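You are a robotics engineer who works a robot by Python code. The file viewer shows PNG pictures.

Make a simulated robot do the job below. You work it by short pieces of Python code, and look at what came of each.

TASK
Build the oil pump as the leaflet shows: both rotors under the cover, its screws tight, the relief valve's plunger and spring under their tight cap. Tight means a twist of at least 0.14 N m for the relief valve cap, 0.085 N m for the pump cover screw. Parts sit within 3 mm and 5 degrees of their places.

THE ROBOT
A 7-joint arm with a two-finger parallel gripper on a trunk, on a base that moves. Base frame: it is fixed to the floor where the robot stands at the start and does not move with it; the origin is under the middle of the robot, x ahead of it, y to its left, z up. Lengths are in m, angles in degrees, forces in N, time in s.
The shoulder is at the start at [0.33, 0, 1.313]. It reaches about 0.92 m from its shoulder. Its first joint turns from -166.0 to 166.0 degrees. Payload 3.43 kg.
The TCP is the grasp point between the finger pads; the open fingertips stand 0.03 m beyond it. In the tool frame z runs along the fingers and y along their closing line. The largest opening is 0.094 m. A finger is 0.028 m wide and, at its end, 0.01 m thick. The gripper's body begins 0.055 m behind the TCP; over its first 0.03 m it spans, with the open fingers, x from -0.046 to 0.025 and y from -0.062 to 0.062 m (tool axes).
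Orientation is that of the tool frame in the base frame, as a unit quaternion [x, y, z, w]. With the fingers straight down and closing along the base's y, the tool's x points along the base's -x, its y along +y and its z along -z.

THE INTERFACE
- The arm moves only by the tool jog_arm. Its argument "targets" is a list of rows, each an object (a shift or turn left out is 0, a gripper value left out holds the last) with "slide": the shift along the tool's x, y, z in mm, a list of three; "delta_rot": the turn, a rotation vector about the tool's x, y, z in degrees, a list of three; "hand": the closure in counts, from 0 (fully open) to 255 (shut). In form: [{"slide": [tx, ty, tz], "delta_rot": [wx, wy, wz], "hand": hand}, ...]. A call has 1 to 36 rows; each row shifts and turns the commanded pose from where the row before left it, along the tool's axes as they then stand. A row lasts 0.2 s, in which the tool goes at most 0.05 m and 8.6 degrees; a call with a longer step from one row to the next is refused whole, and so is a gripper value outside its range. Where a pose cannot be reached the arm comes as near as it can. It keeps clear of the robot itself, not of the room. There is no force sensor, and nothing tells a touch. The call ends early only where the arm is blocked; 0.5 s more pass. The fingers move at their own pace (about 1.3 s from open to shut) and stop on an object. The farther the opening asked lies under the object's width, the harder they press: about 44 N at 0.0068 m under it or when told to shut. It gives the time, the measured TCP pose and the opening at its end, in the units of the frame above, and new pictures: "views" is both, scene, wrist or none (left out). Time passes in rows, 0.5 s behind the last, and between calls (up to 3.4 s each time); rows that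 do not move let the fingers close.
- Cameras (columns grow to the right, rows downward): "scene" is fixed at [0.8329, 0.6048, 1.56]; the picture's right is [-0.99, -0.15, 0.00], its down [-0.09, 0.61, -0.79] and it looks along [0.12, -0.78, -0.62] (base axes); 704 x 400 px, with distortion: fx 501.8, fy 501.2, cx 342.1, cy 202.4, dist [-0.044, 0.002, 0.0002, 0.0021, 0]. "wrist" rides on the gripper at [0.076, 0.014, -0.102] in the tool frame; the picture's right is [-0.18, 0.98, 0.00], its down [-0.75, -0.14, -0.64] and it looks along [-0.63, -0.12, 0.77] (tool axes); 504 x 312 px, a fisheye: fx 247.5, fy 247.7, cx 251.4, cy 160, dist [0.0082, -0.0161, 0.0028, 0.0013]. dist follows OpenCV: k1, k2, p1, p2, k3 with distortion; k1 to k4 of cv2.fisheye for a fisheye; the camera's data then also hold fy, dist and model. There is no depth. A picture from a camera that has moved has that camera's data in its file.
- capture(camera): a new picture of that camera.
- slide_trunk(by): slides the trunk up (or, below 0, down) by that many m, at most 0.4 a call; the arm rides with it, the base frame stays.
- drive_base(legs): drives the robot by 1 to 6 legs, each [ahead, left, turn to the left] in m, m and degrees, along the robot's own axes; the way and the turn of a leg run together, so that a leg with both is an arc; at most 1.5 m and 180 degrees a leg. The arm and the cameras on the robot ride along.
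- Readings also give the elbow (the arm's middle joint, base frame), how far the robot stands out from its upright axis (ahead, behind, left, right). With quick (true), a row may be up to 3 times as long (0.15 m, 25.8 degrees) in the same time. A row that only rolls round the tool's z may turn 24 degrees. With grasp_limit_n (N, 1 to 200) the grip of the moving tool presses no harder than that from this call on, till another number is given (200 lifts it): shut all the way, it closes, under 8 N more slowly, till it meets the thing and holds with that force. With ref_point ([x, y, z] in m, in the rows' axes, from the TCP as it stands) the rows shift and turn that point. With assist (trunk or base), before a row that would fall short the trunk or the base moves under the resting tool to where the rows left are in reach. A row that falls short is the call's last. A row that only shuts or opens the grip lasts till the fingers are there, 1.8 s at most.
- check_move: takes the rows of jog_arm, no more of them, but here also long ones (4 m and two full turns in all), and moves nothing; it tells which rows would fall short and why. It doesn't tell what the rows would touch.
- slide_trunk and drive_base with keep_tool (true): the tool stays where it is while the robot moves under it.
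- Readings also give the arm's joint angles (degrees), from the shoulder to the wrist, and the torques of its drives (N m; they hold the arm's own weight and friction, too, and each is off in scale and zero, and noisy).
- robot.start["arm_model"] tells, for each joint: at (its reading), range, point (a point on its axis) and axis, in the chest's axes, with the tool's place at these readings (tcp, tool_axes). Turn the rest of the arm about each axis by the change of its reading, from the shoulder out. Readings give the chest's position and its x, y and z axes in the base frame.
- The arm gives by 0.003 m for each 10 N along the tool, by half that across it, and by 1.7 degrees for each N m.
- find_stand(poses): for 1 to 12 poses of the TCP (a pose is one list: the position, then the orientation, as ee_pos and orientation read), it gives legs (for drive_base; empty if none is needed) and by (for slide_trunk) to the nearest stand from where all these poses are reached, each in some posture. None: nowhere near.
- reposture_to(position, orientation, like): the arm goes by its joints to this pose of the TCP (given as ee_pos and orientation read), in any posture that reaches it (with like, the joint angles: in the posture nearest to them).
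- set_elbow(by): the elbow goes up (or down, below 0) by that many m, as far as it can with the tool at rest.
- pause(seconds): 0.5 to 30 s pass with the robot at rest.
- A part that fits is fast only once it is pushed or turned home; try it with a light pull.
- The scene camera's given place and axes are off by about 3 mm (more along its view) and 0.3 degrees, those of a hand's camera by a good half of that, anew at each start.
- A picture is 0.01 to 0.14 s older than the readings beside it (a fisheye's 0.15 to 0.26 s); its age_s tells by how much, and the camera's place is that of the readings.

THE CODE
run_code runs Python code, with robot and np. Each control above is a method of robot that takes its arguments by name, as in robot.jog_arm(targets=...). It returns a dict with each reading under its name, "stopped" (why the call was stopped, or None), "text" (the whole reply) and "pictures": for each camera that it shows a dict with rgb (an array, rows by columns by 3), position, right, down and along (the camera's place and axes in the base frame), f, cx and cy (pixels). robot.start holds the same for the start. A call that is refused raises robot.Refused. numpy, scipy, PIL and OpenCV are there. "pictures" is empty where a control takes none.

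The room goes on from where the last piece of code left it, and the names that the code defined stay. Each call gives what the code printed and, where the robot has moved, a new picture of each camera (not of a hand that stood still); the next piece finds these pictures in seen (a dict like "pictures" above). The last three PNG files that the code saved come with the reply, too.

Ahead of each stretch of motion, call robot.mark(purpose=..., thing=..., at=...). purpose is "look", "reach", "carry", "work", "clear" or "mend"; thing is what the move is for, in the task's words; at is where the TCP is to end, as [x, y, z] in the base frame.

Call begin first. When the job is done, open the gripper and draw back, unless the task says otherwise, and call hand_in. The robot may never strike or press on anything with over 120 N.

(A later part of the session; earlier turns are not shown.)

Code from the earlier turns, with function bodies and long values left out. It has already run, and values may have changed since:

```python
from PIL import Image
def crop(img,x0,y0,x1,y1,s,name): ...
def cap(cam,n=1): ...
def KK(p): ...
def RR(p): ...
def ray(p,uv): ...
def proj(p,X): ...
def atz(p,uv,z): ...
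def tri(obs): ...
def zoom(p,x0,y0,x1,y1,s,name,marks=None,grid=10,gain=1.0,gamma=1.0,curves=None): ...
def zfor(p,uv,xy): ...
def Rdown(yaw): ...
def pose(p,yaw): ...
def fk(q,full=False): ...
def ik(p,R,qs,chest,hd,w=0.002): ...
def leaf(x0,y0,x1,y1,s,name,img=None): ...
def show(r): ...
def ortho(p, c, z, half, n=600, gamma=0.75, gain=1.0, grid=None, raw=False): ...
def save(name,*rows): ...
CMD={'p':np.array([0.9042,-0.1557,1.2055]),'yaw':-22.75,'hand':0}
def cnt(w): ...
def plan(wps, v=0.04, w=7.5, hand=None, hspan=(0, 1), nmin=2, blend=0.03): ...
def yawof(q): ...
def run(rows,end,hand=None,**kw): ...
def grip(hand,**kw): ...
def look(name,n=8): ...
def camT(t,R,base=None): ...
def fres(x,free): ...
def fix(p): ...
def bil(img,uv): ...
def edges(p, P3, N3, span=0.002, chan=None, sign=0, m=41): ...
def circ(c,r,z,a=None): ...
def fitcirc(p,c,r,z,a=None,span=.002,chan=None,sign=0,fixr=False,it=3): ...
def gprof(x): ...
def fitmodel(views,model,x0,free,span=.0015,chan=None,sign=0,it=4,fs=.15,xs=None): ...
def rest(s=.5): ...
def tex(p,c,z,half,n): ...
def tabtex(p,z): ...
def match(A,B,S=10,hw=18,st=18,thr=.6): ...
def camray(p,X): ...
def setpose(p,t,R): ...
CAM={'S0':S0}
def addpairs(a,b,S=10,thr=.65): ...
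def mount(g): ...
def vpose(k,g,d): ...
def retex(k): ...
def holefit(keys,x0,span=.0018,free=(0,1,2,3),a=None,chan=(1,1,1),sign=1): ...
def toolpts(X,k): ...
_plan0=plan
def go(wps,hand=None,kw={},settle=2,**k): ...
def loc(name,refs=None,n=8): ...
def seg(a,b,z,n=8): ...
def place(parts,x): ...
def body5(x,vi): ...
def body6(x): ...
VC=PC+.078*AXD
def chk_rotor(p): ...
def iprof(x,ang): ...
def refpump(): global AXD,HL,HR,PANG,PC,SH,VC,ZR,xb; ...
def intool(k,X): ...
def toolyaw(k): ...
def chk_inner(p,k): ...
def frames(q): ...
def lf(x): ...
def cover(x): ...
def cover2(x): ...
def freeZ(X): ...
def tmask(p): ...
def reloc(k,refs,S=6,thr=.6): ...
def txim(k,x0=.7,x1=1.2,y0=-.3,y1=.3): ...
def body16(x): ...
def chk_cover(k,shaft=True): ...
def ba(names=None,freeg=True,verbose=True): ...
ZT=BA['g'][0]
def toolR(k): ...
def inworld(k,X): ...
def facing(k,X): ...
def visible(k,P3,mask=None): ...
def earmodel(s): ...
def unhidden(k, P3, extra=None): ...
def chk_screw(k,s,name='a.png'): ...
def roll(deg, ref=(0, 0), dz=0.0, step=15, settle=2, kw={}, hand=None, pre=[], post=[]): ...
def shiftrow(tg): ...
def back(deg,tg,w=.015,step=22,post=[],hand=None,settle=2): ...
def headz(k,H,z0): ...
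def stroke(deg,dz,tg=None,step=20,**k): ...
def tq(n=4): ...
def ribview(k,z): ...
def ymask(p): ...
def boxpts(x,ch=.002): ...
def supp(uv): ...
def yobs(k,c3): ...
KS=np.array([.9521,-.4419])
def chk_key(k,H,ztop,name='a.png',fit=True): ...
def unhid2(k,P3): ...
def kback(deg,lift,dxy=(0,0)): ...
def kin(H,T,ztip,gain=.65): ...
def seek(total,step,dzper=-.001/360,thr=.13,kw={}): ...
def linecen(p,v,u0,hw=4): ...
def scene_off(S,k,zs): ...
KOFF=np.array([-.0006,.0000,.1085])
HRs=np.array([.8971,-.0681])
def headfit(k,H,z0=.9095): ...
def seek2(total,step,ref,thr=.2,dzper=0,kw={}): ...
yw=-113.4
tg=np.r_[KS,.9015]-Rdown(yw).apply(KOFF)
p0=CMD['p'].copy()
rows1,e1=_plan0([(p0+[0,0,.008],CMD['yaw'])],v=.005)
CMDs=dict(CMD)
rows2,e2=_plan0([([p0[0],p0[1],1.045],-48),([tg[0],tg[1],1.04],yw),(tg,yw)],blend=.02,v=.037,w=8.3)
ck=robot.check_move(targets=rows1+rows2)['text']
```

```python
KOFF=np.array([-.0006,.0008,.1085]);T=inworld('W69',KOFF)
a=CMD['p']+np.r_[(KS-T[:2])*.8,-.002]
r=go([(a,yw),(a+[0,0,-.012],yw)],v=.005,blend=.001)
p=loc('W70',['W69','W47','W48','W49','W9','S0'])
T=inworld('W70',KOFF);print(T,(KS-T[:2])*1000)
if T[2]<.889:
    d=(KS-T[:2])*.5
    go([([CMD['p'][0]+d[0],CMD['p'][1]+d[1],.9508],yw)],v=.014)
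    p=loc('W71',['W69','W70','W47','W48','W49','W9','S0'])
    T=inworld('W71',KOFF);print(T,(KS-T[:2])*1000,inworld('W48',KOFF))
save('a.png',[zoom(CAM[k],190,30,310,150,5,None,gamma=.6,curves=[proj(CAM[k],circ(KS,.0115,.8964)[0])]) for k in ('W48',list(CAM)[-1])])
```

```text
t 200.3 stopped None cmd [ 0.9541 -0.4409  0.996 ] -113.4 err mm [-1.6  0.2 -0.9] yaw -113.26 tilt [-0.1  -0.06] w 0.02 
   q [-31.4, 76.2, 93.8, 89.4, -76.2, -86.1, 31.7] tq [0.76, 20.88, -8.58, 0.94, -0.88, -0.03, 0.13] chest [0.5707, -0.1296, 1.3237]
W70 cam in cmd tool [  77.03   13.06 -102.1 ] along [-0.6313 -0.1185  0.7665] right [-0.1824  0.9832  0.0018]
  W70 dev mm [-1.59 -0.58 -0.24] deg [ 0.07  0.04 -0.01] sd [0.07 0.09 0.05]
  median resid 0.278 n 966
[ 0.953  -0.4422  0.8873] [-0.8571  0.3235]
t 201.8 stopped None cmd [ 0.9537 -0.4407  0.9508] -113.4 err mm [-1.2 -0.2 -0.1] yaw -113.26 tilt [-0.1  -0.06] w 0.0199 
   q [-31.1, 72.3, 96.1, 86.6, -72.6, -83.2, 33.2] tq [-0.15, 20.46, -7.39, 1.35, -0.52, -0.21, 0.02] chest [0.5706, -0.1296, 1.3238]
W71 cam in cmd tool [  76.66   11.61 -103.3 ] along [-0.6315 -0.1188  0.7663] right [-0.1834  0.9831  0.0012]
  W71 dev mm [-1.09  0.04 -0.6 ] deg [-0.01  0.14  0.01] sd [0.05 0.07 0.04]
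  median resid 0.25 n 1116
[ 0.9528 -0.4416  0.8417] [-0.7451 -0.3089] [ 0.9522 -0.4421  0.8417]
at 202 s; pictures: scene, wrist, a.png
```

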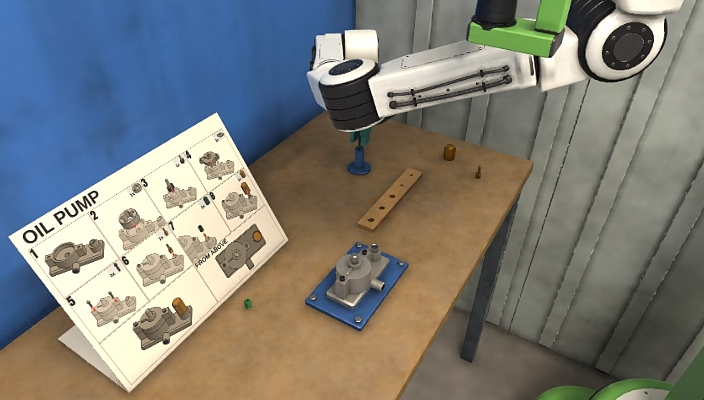

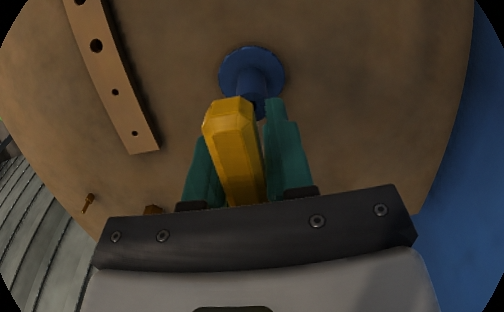

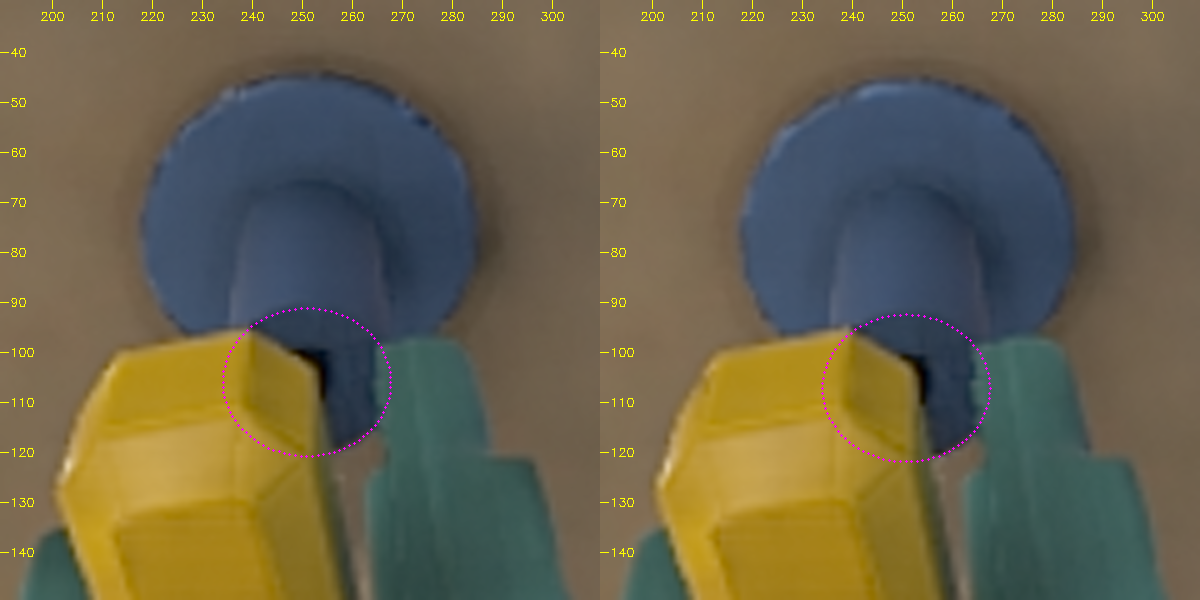

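```python
def around(k,X,h=20,s=10,gamma=.55,curves=None):
    c=np.round(proj(CAM[k],X)).astype(int);x0=int(np.clip(c[0]-h,0,CAM[k]['f32'].shape[1]-2*h));y0=int(np.clip(c[1]-h,0,CAM[k]['f32'].shape[0]-2*h))
    return zoom(CAM[k],x0,y0,x0+2*h,y0+2*h,s,None,gamma=gamma,curves=curves)
PL=np.array([.656,-.450]);CP=np.array([.726,-.529]);SP=np.array([1.096,.035])
save('a.png',[around(k,[*PL,.852]) for k in ('W48','W46','W68')],[around(k,[*CP,.852]) for k in ('W49','W46','W68')],[around(k,[*SP,.845]) for k in ('W43','W13','W36')])
vt,e=holefit(['W23','W24','W26','W30','W32','W29','W11','W65'],[*VC,.8886,.0063],span=.0012);print('bore',vt,e,VC)
vo,e=holefit(['W23','W24','W26','W30','W32'],[*vt[:3],.0088],span=.001,sign=-1,free=(3,));print('outer',vo,e)
cs=lambda k:[proj(CAM[k],circ(vt,r_,z)[0][::3]) for r_,z in ((vt[3],vt[2]),(.009,vt[2]-.0005),(.009,.881),(.013,.881))]
save('b.png',[around(k,[*VC,.88],30,9,.7,cs(k)) for k in ('W30','W13')],[around(k,[*VC,.88],30,9,.7,cs(k)) for k in ('W26','W45')])
```

```text
bore [ 0.8815 -0.1037  0.8888  0.0067] 0.25058915044774865 [ 0.8816 -0.1038]
outer [ 0.8815 -0.1037  0.8888  0.009 ] 0.19926395994311175
at 202 s; pictures: a.png, b.png
```

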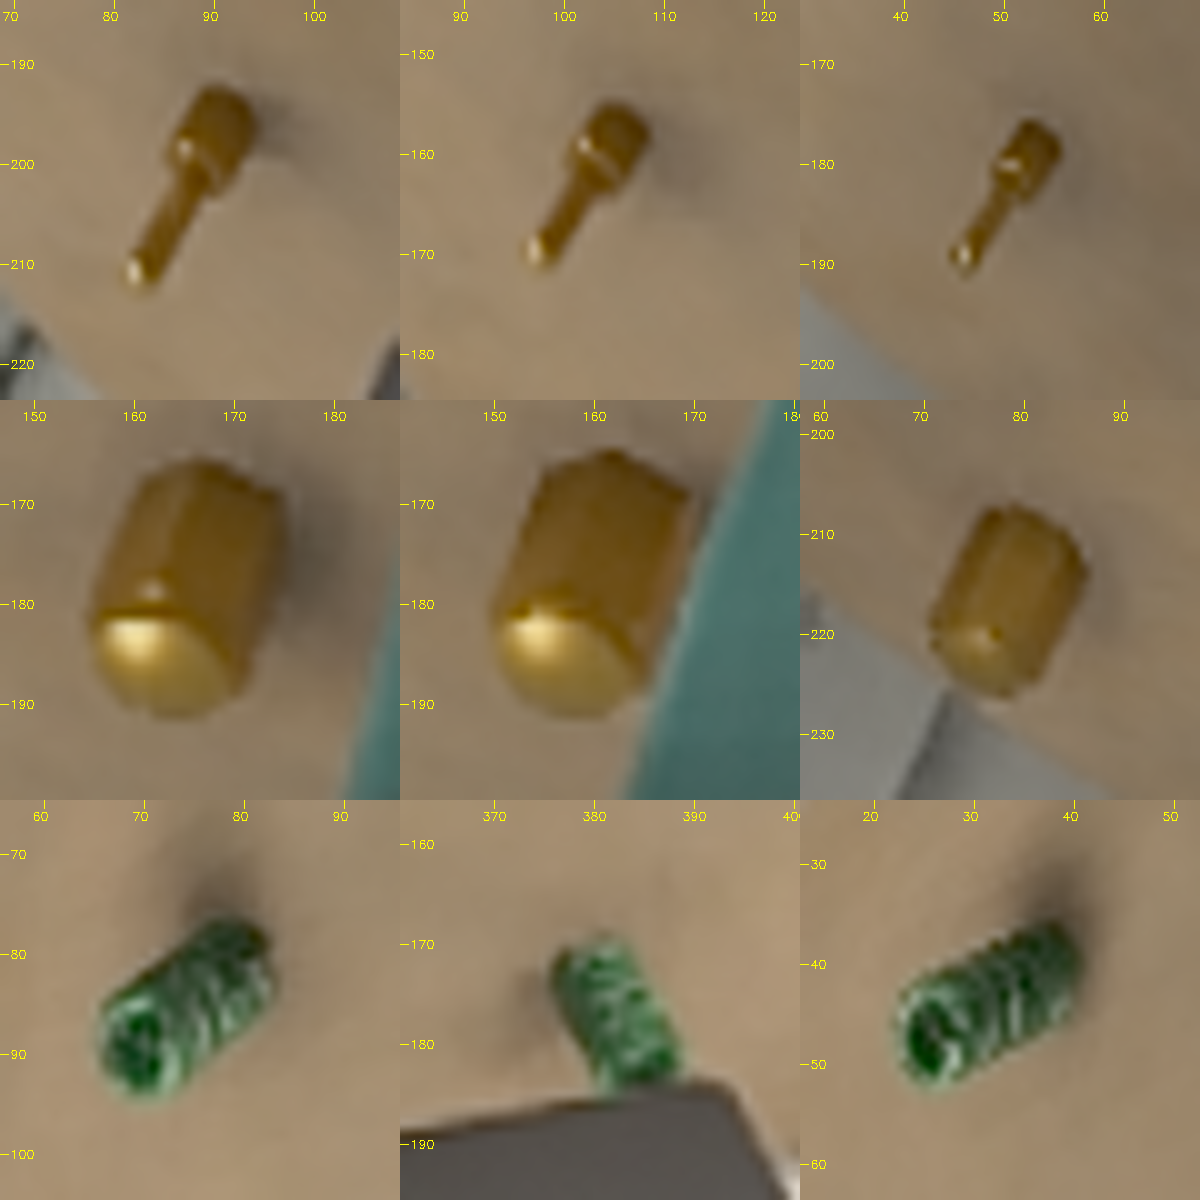

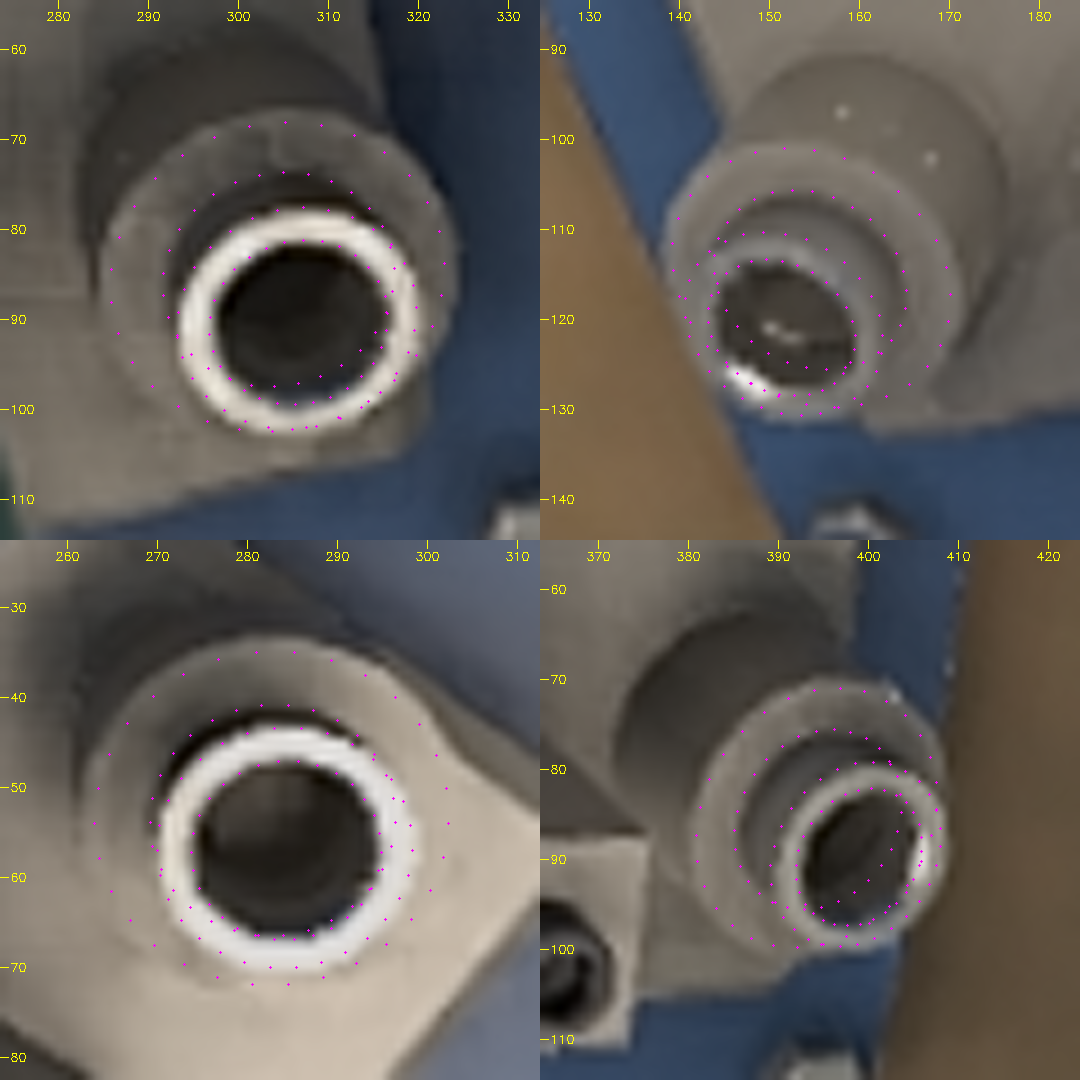

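```python
VC=np.array([.8815,-.1037]);ZV=.8889
C=CAM
pt,e=tri([(C['W48'],(82.6,211.2)),(C['W46'],(97.5,170)),(C['W68'],(46.2,189.3)),(C['S0'],(479.7,165.3)),(C['W0'],(37.6,107)),(C['W1'],(64.3,33))]);print('plunger top',pt,e)
ct,e=tri([(C['W49'],(163.3,186)),(C['W46'],(157.5,186)),(C['W68'],(76.3,222.7)),(C['S0'],(449.6,146)),(C['W0'],(36,134.5))]);print('cap top',ct,e)
st,e=tri([(C['W43'],(70,89)),(C['W36'],(26,47.6)),(C['S0'],(247.5,300.5)),(C['W1'],(381.3,68.5))]);print('spring top',st,e)
def cyl(k,c,specs): return [proj(CAM[k],circ(c,r_,z)[0][::6]) for r_,z in specs]
ps=[(.0055,ZT+.001),(.0055,ZT+.014),(.003,ZT+.034)];cs_=[(.012,ZT),(.012,ZT+.031),(.0095,ZT+.035)];ss=[(.0057,ZT),(.0057,ZT+.02)]
save('a.png',[around(k,[*pt[:2],.852],curves=cyl(k,pt,ps)) for k in ('W48','W46','W68')],[around(k,[*ct[:2],.852],curves=cyl(k,ct,cs_)) for k in ('W49','W46','W68')],[around(k,[*st[:2],.845],curves=cyl(k,st,ss)) for k in ('W43','W13','W36')])
```

```text
plunger top [ 0.6574 -0.4448  0.87  ] [array([-0.27, -0.18]), array([-0.08, -0.1 ]), array([-0.18, -0.09]), array([-0.23,  0.68]), array([0.28, 0.09]), array([-1.13,  0.77])]
cap top [ 0.7279 -0.525   0.8693] [array([ 0.13, -0.42]), array([ 0.23, -0.63]), array([-0.51,  0.1 ]), array([-0.03,  0.6 ]), array([-0.57,  0.52])]
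spring top [1.0965 0.0357 0.8545] [array([0.21, 0.44]), array([ 0.25, -0.01]), array([0.03, 0.01]), array([-0.05,  0.3 ])]
at 202 s; pictures: a.png
```

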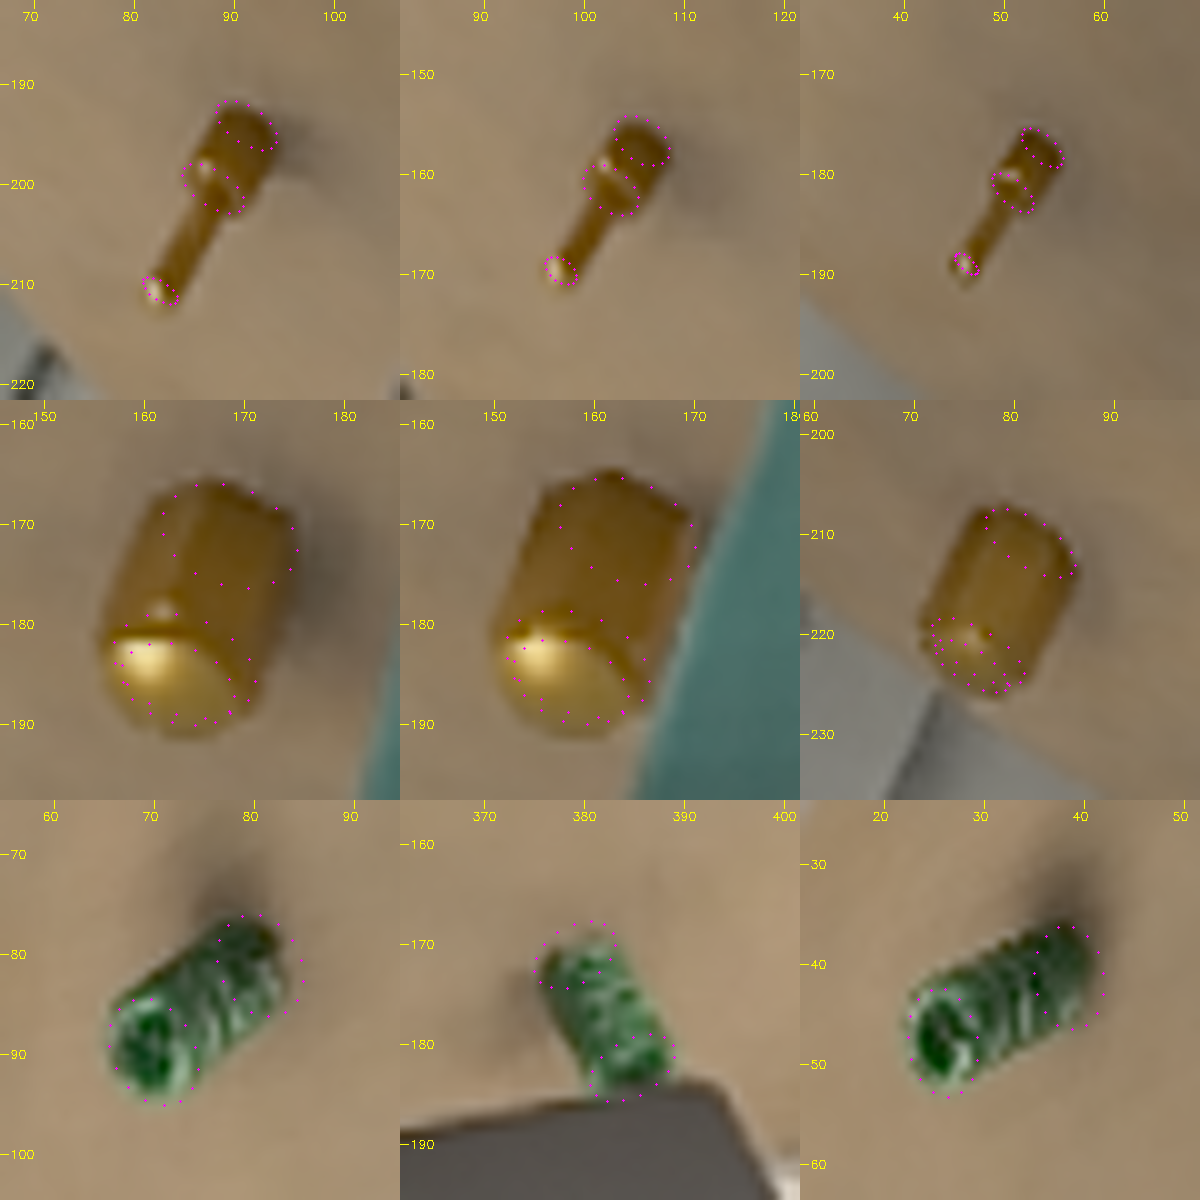

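```python
robot.mark(purpose='clear',thing='hex key',at=[.9537,-.4407,1.04])
grip(cnt(.036))
robot.mark(purpose='reach',thing='relief valve plunger',at=[.6574,-.4448,.8955])
p0=CMD['p'].copy()
rows,end=_plan0([([p0[0],p0[1],1.06],-113.4),([.70,-.445,1.0],-75),([.6574,-.4448,.95],-70),([.6574,-.4448,.915],-70)],hand=cnt(.024),hspan=(.45,1),blend=.022,v=.035)
ck=robot.check_move(targets=rows)['text'];print(len(rows),ck)
if 'every row' in ck:
    run(rows+[{},{}],end,cnt(.024))
    p=loc('W72',['W46','W48','W49','W69','W1','S0','W0','W39'])
    print(intool('W72',pt))
    zoom(p,215,75,285,135,14,'a.png',gamma=.55,curves=cyl('W72',pt,ps))
```

```text
t 202.6 stopped None cmd [ 0.9537 -0.4407  0.9508] -113.4 err mm [-1.2  1.4 -0.5] yaw -113.83 tilt [0. 0.] w 0.0359 
   q [-31.3, 72.3, 96.1, 86.7, -72.6, -83.1, 33.7] tq [0.66, 20.27, -8.4, 1.52, -0.91, -0.04, 0.1] chest [0.5707, -0.1296, 1.3237]
15 every row is in reach
t 206.2 stopped None cmd [ 0.6574 -0.4448  0.915 ] -70.0 err mm [-2.3  0.2 -0.7] yaw -70.3 tilt [0.16 0.03] w 0.0239 
   q [-16.0, 60.1, 103.5, 118.3, -57.6, -93.4, -57.3] tq [-0.36, 14.24, -6.51, 3.95, -0.97, -0.02, 0.06] chest [0.5714, -0.1287, 1.3132]
W72 cam in cmd tool [  79.28   11.4  -103.2 ] along [-0.6309 -0.1199  0.7665] right [-0.1894  0.9818 -0.0023]
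  W72 dev mm [-2.32  0.68 -0.22] deg [ 0.01 -0.03 -0.35] sd [0.13 0.19 0.14]
  median resid 0.413 n 281
[-0.0014  0.0019  0.0448]
at 206 s; pictures: scene, wrist, a.png
```

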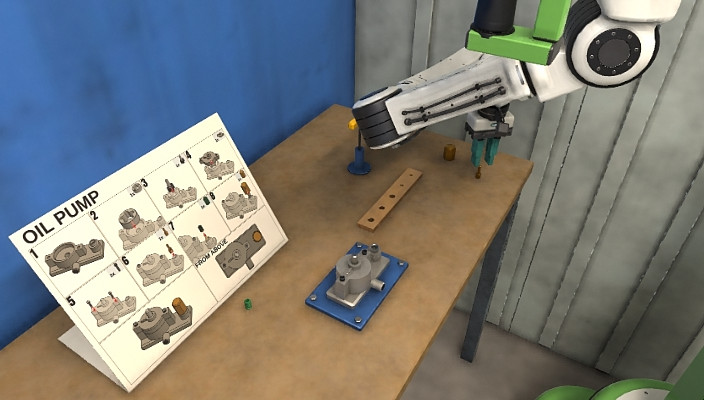

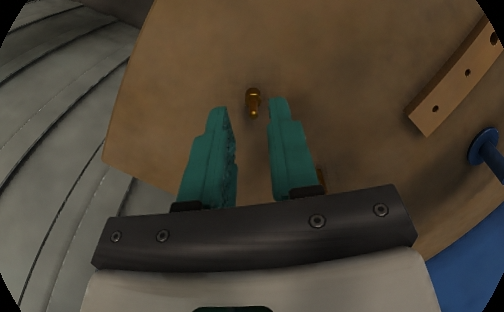

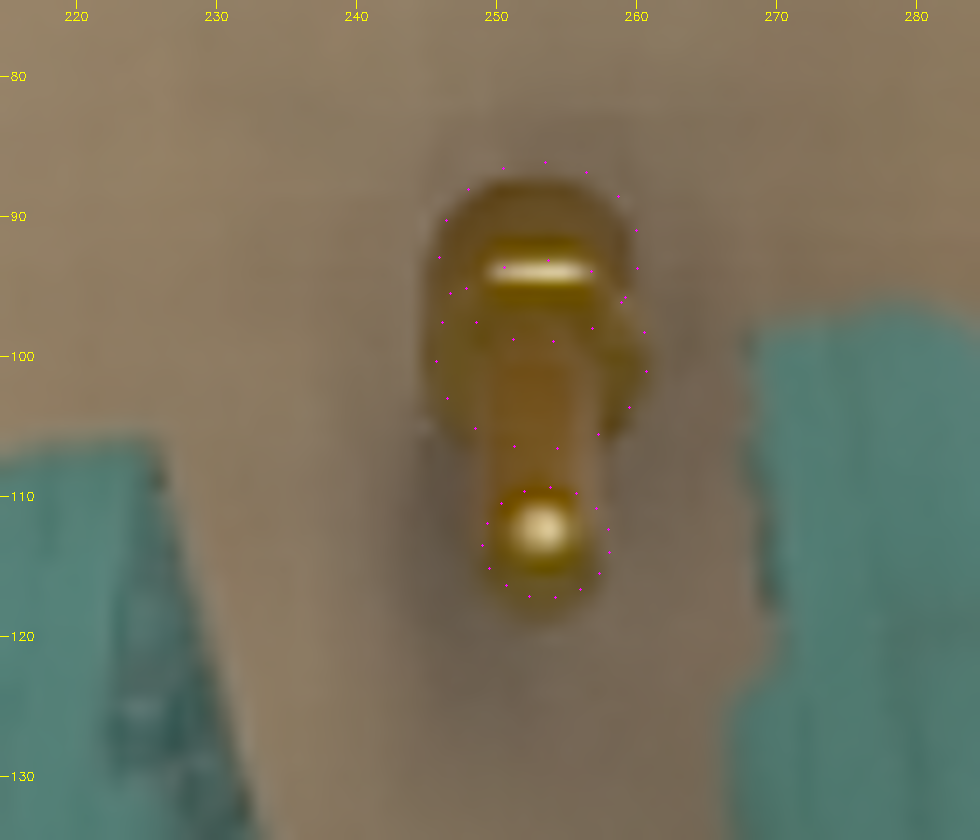

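```python
import inspect
k='W72'
print(pt, intool(k,[pt[0],pt[1],0.870])*1000)
c=np.array(pt[:2])
im=around(k,[c[0],c[1],0.86],h=45,s=9,curves=cyl(k,c,[(0.003,0.870),(0.006,0.849),(0.006,0.8352)]))
im2=around(k,[c[0],c[1],0.86],h=45,s=9)
Image.fromarray(np.hstack([im,im2])).save('a.png')
Image.fromarray(np.clip(CAM[k]['f32'],0,255).astype(np.uint8)).resize((1008,624)).save('b.png')
print(robot.start.keys())
```

```text
[ 0.6574 -0.4448  0.87  ] [-1.4209  1.9312 44.7835]
dict_keys(['stopped', 'text', 'clock', 'ee_pos', 'orientation', 'grip_width', 'joint angles', 'joint torques', 'elbow', 'trunk travel left (down, up)', 'robot x, y, heading', 'stands out', 'chest position', 'chest axes', 'pictures', 'arm_model'])
at 206 s; pictures: a.png, b.png
```

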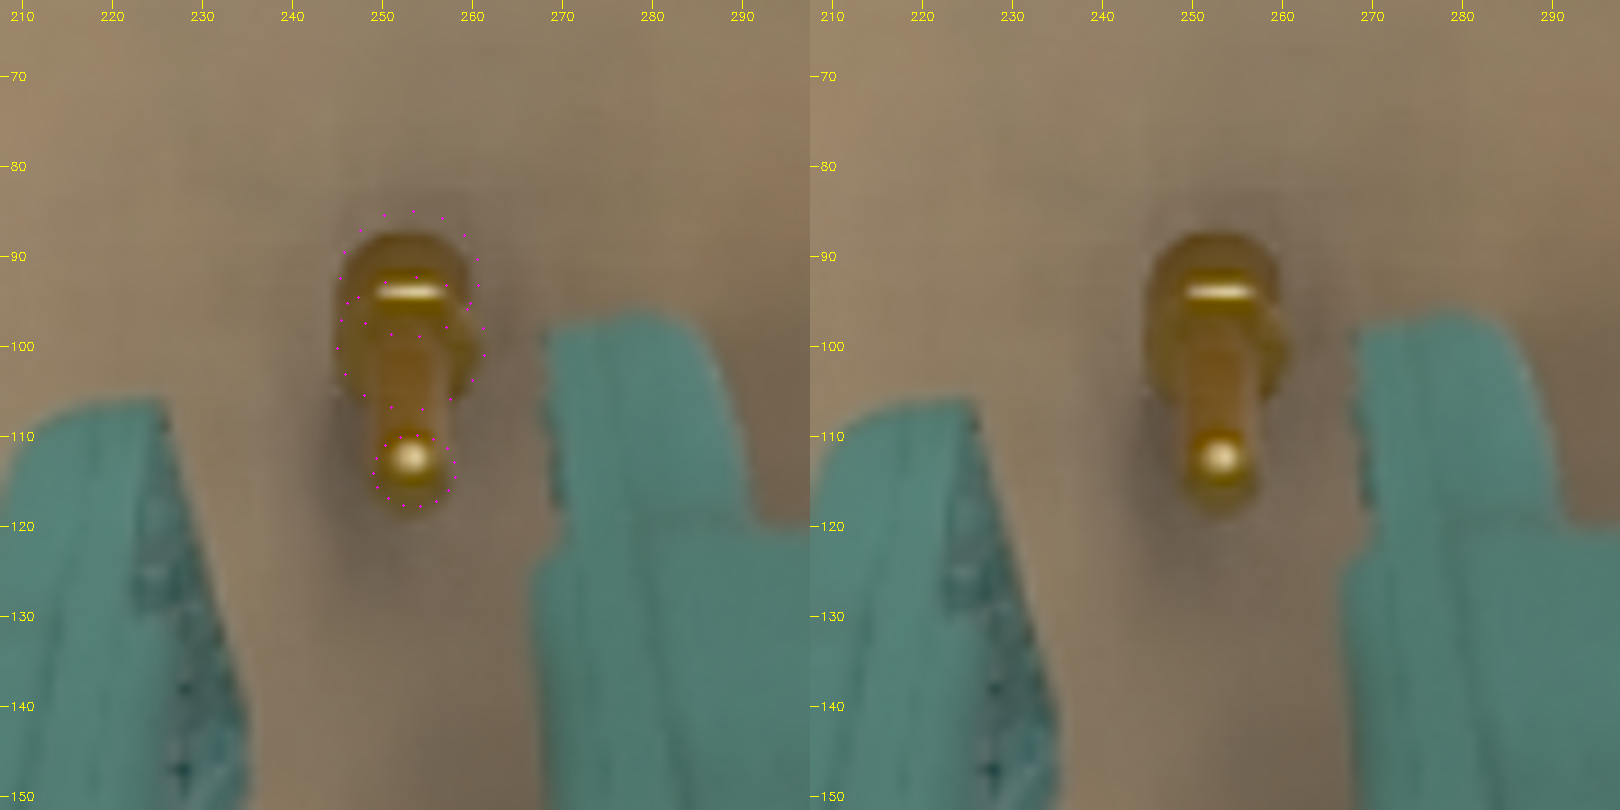

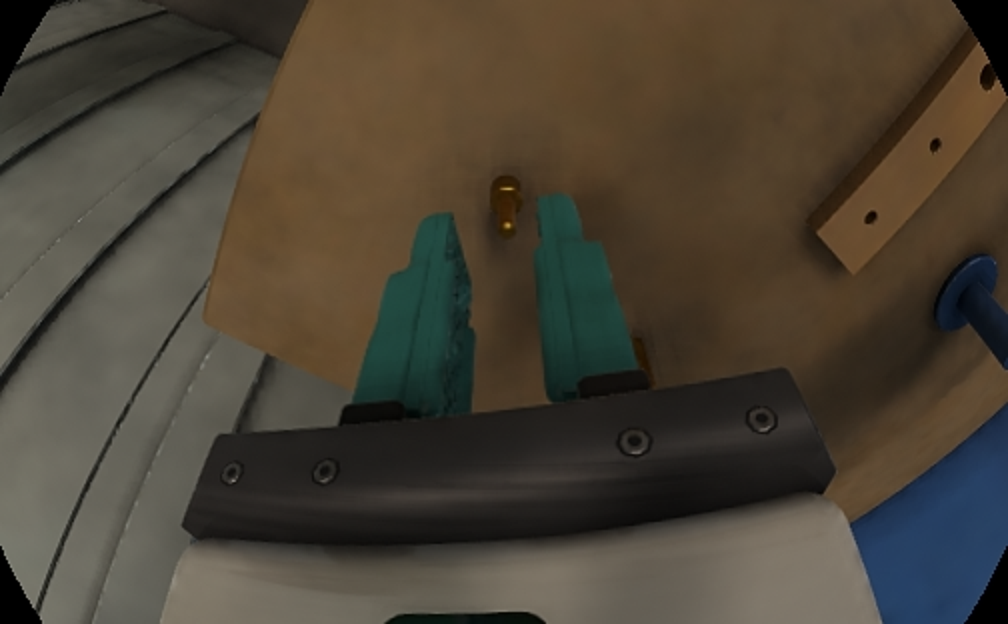

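```python
off=Rdown(CMD['yaw']).apply([-0.0022,0.0015,0])*0.8
tg=CMD['p']+off+[0,0,-0.0192]
robot.mark(purpose='reach',thing='relief valve plunger',at=[float(x) for x in tg])
r=go([(tg,-70)],hand=cnt(0.016),v=0.008,settle=2)
loc('W73',['W72','W46','W49','W69','W1','S0','W0'])
k='W73'
pt2=inworld('W72',np.array([-2.4,1.5,44.8])/1000);print(pt2)
print(intool(k,pt2)*1000)
c=pt2[:2]
im=around(k,[c[0],c[1],0.86],h=45,s=9,curves=cyl(k,c,[(0.003,0.870),(0.006,0.849),(0.006,0.8352)]))
im2=around(k,[c[0],c[1],0.86],h=45,s=9)
Image.fromarray(np.hstack([im,im2])).save('a.png')
```

```text
t 208.0 stopped None cmd [ 0.6591 -0.446   0.8958] -70.0 err mm [-2.8  1.1  0. ] yaw -70.3 tilt [0.07 0.09] w 0.0206 
   q [-16.5, 58.9, 105.2, 116.2, -55.8, -91.6, -55.8] tq [0.21, 13.99, -6.83, 3.86, -0.98, -0.12, 0.02] chest [0.5714, -0.1286, 1.3132]
W73 cam in cmd tool [  78.31   13.04 -104.  ] along [-0.6292 -0.1212  0.7677] right [-0.1891  0.9819  0.    ]
  W73 dev mm [-1.87  0.41 -1.33] deg [-0.01  0.05 -0.39] sd [0.16 0.15 0.1 ]
  median resid 0.37 n 222
[ 0.6573 -0.4459  0.87  ]
[-0.2452  0.0006 24.4874]
at 208 s; pictures: scene, wrist, a.png
```

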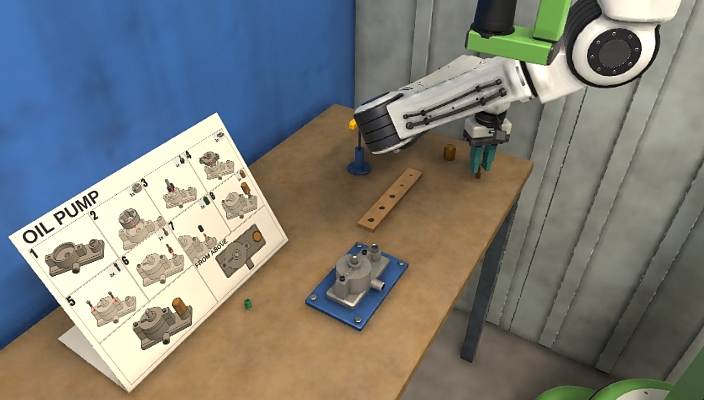

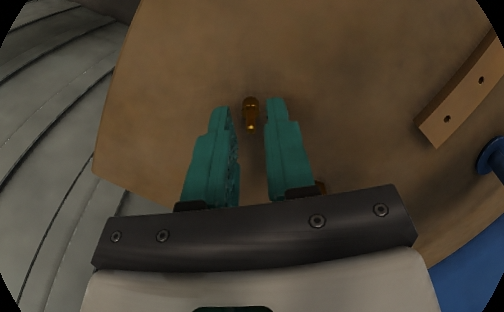

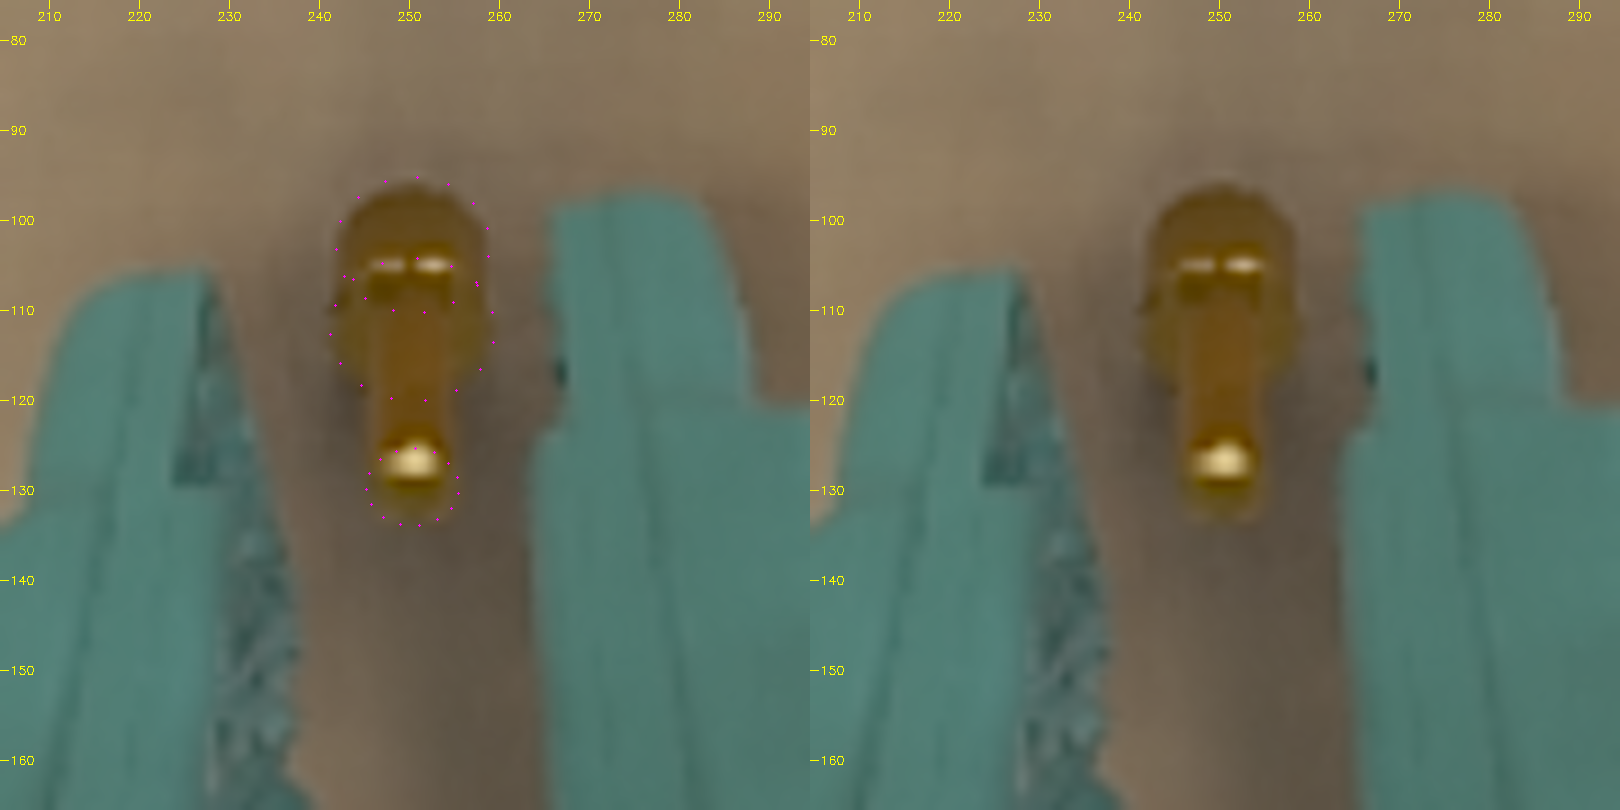

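```python
r=grip(255,grasp_limit_n=25)
loc('W74',['W73','W72','W46','W49','W69'])
k='W74'
print(intool(k,pt2)*1000)
im=around(k,[c[0],c[1],0.86],h=45,s=9,curves=cyl(k,c,[(0.003,0.870),(0.006,0.849),(0.006,0.8352)]))
im2=around(k,[c[0],c[1],0.86],h=45,s=9)
Image.fromarray(np.hstack([im,im2])).save('a.png')
```

```text
t 209.1 stopped None cmd [ 0.6591 -0.446   0.8958] -70.0 err mm [-2.6  1.  -0.2] yaw -70.3 tilt [0.07 0.09] w 0.0043 
   q [-16.5, 58.9, 105.2, 116.2, -55.8, -91.5, -55.8] tq [0.11, 13.6, -6.72, 3.47, -0.93, 0.08, 0.15] chest [0.5714, -0.1286, 1.3132]
W74 cam in cmd tool [  78.11   13.29 -103.8 ] along [-0.6291 -0.1216  0.7678] right [-0.1893  0.9819  0.0004]
  W74 dev mm [-1.77  0.45 -0.61] deg [-0.06  0.04 -0.42] sd [0.14 0.12 0.09]
  median resid 0.297 n 244
[-0.2349 -0.099  25.2049]
at 209 s; pictures: scene, wrist, a.png
```

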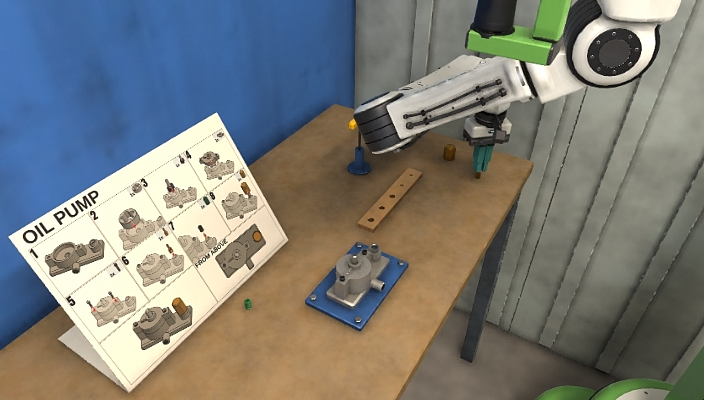

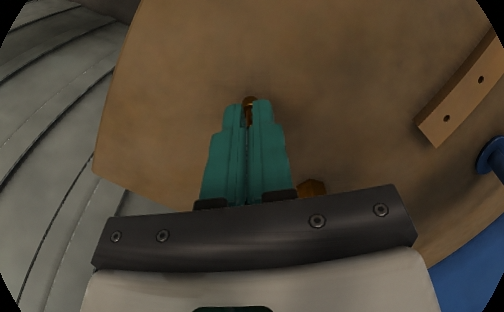

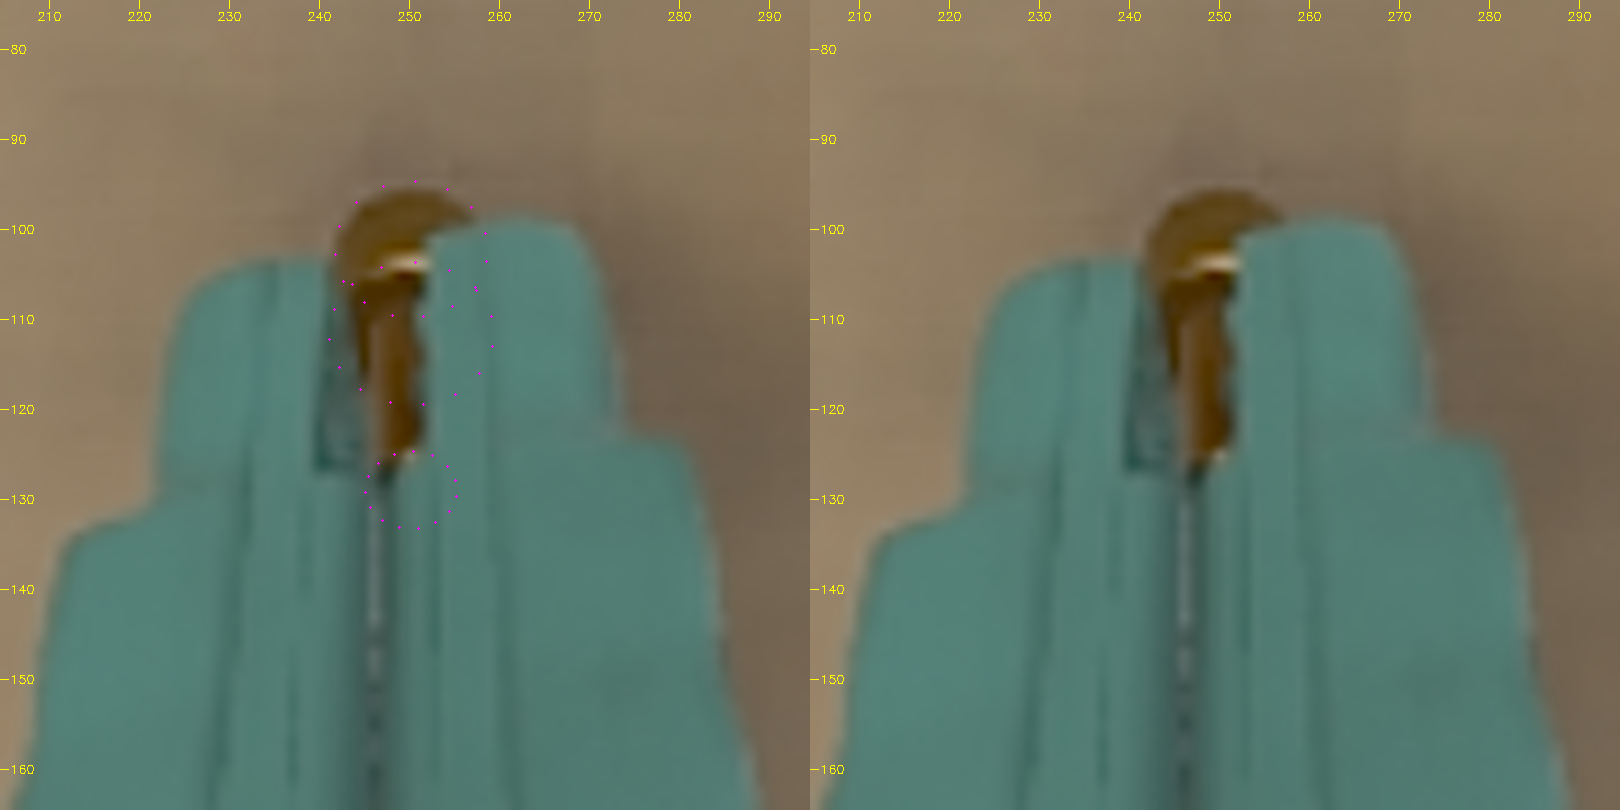

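```python
PB=np.array([-0.3,-0.1,60.0])/1000
tg=np.r_[VC[:2],0.954]
robot.mark(purpose='carry',thing='relief valve plunger',at=[float(tg[0]),float(tg[1]),0.93])
wps=[(CMD['p']+[0,0,0.07],-68),(tg+[0,0,0.035],-25),(tg,-25)]
rows,end=_plan0(wps,v=0.035)
print(len(rows),robot.check_move(targets=rows)['text'][:300])
r=run(rows+[{},{},{}],end)
loc('W75',['W5b','W6','W11','W12','W29','W65','S0','W0'])
k='W75'
V=np.r_[VC[:2],ZV]
print('valve in tool',intool(k,V)*1000,'plunger bottom - valve',(inworld(k,PB)-V)*1000)
cv=cyl(k,VC[:2],[(0.0065,ZV),(0.009,ZV),(0.014,0.882)])
pb=inworld(k,PB)
im=around(k,V,h=35,s=11,curves=cv+cyl(k,pb[:2],[(0.0058,pb[2])]))
im2=around(k,V,h=35,s=11)
Image.fromarray(np.hstack([im,im2])).save('a.png')
```

```text
16 every row is in reach
t 213.0 stopped None cmd [ 0.8815 -0.1037  0.954 ] -25.0 err mm [-1.6  2.3  1. ] yaw -24.96 tilt [-0.02 -0.11] w 0.0048 
   q [-90.2, 78.3, 109.7, 123.2, -69.2, -80.5, -34.5] tq [0.45, 16.06, -7.28, 2.15, -0.98, -0.05, 0.08] chest [0.5704, -0.1293, 1.3147]
W75 cam in cmd tool [  79.97   17.22 -102.8 ] along [-0.6331 -0.1173  0.7652] right [-0.1837  0.983  -0.0012]
  W75 dev mm [-1.25  1.16 -0.83] deg [-0.09  0.04 -0.04] sd [0.06 0.06 0.03]
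  median resid 0.261 n 1195
valve in tool [-1.6274 -0.4176 64.2714] plunger bottom - valve [-1.0649  0.856   4.2709]
at 213 s; pictures: scene, wrist, a.png
```

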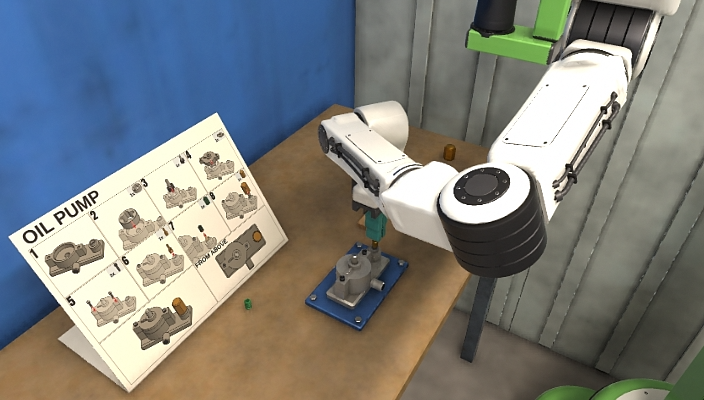

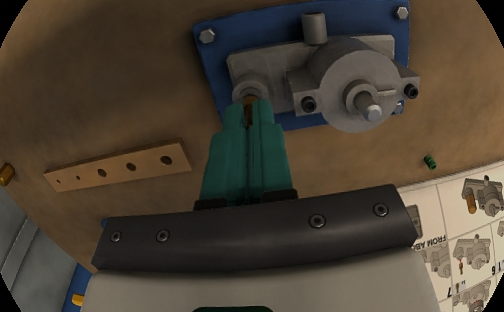

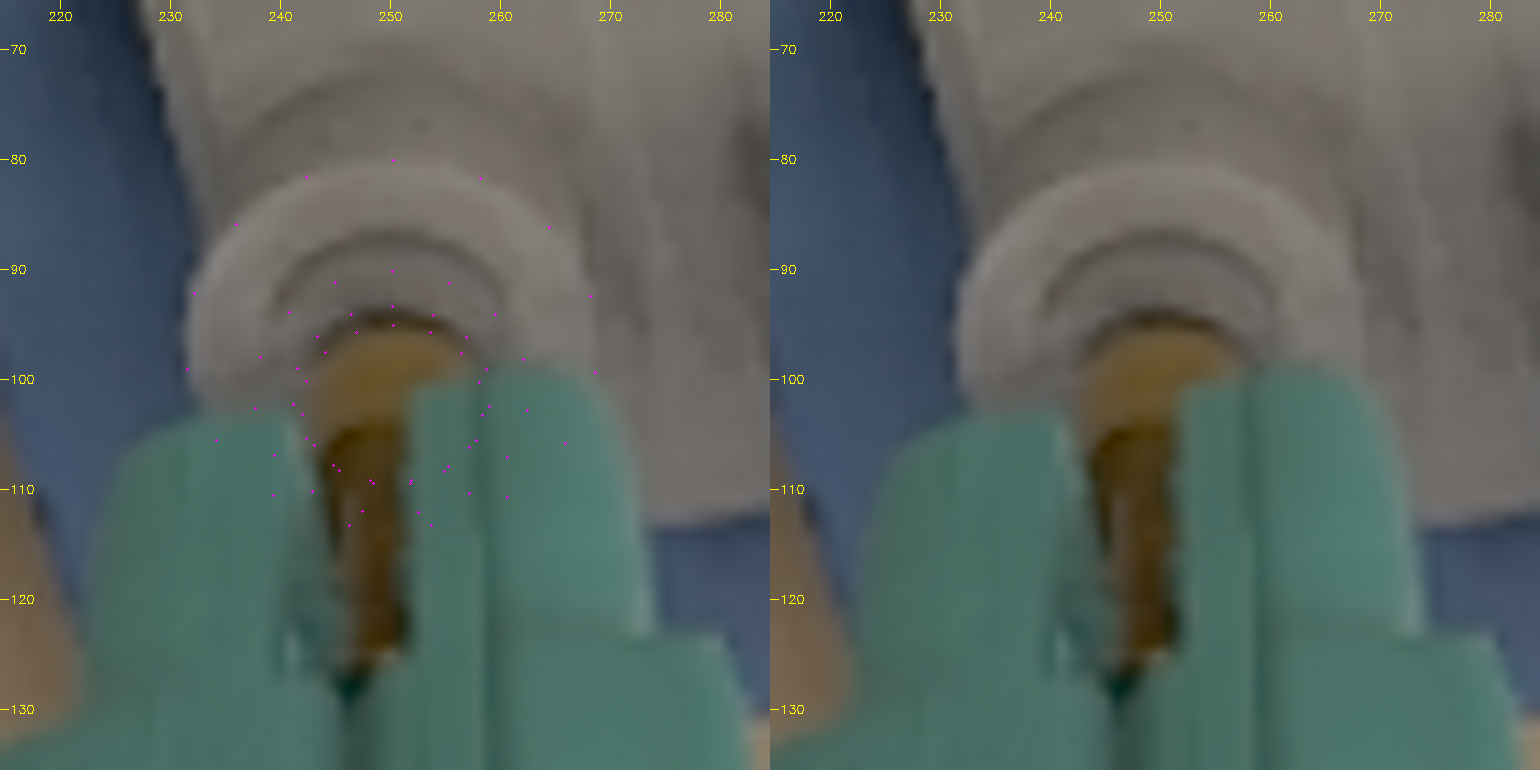

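```python
d=(V-inworld('W75',PB))[:2]*0.8
p1=CMD['p']+np.r_[d,-0.002];p2=CMD['p']+np.r_[d,-0.009]
r=go([(p1,-25),(p2,-25)],v=0.003,blend=0.001,settle=2)
def chk(name,P,refs=['W75','W5b','W6','W11','W12','W29','W65','S0'],rad=0.0058,h=35):
    loc(name,refs);k=name
    pb=inworld(k,P)
    print('valve in tool',intool(k,V)*1000,'part bottom - valve',(pb-V)*1000)
    cv=cyl(k,VC[:2],[(0.0065,ZV),(0.009,ZV),(0.014,0.882)])
    im=around(k,V,h=h,s=int(385/h),curves=cv+cyl(k,pb[:2],[(rad,pb[2])]))
    im2=around(k,V,h=h,s=int(385/h))
    Image.fromarray(np.hstack([im,im2])).save('a.png')
chk('W76',PB)
```

```text
t 214.5 stopped None cmd [ 0.8824 -0.1044  0.945 ] -25.0 err mm [-1.   1.9  1.2] yaw -24.96 tilt [-0.02 -0.11] w 0.0048 
   q [-89.9, 77.5, 110.5, 122.3, -68.3, -80.0, -34.2] tq [0.1, 15.53, -6.73, 1.89, -0.84, 0.03, 0.04] chest [0.5704, -0.1294, 1.3147]
W76 cam in cmd tool [  76.32   16.36 -104.4 ] along [-0.6316 -0.1168  0.7665] right [-0.1838  0.983  -0.0015]
  W76 dev mm [-0.6   0.88  0.04] deg [-0.07  0.06 -0.06] sd [0.05 0.06 0.02]
  median resid 0.262 n 1263
valve in tool [ 0.1228 -0.1931 56.1421] part bottom - valve [ 0.418  -0.0998 -3.8582]
at 215 s; pictures: scene, wrist, a.png
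```

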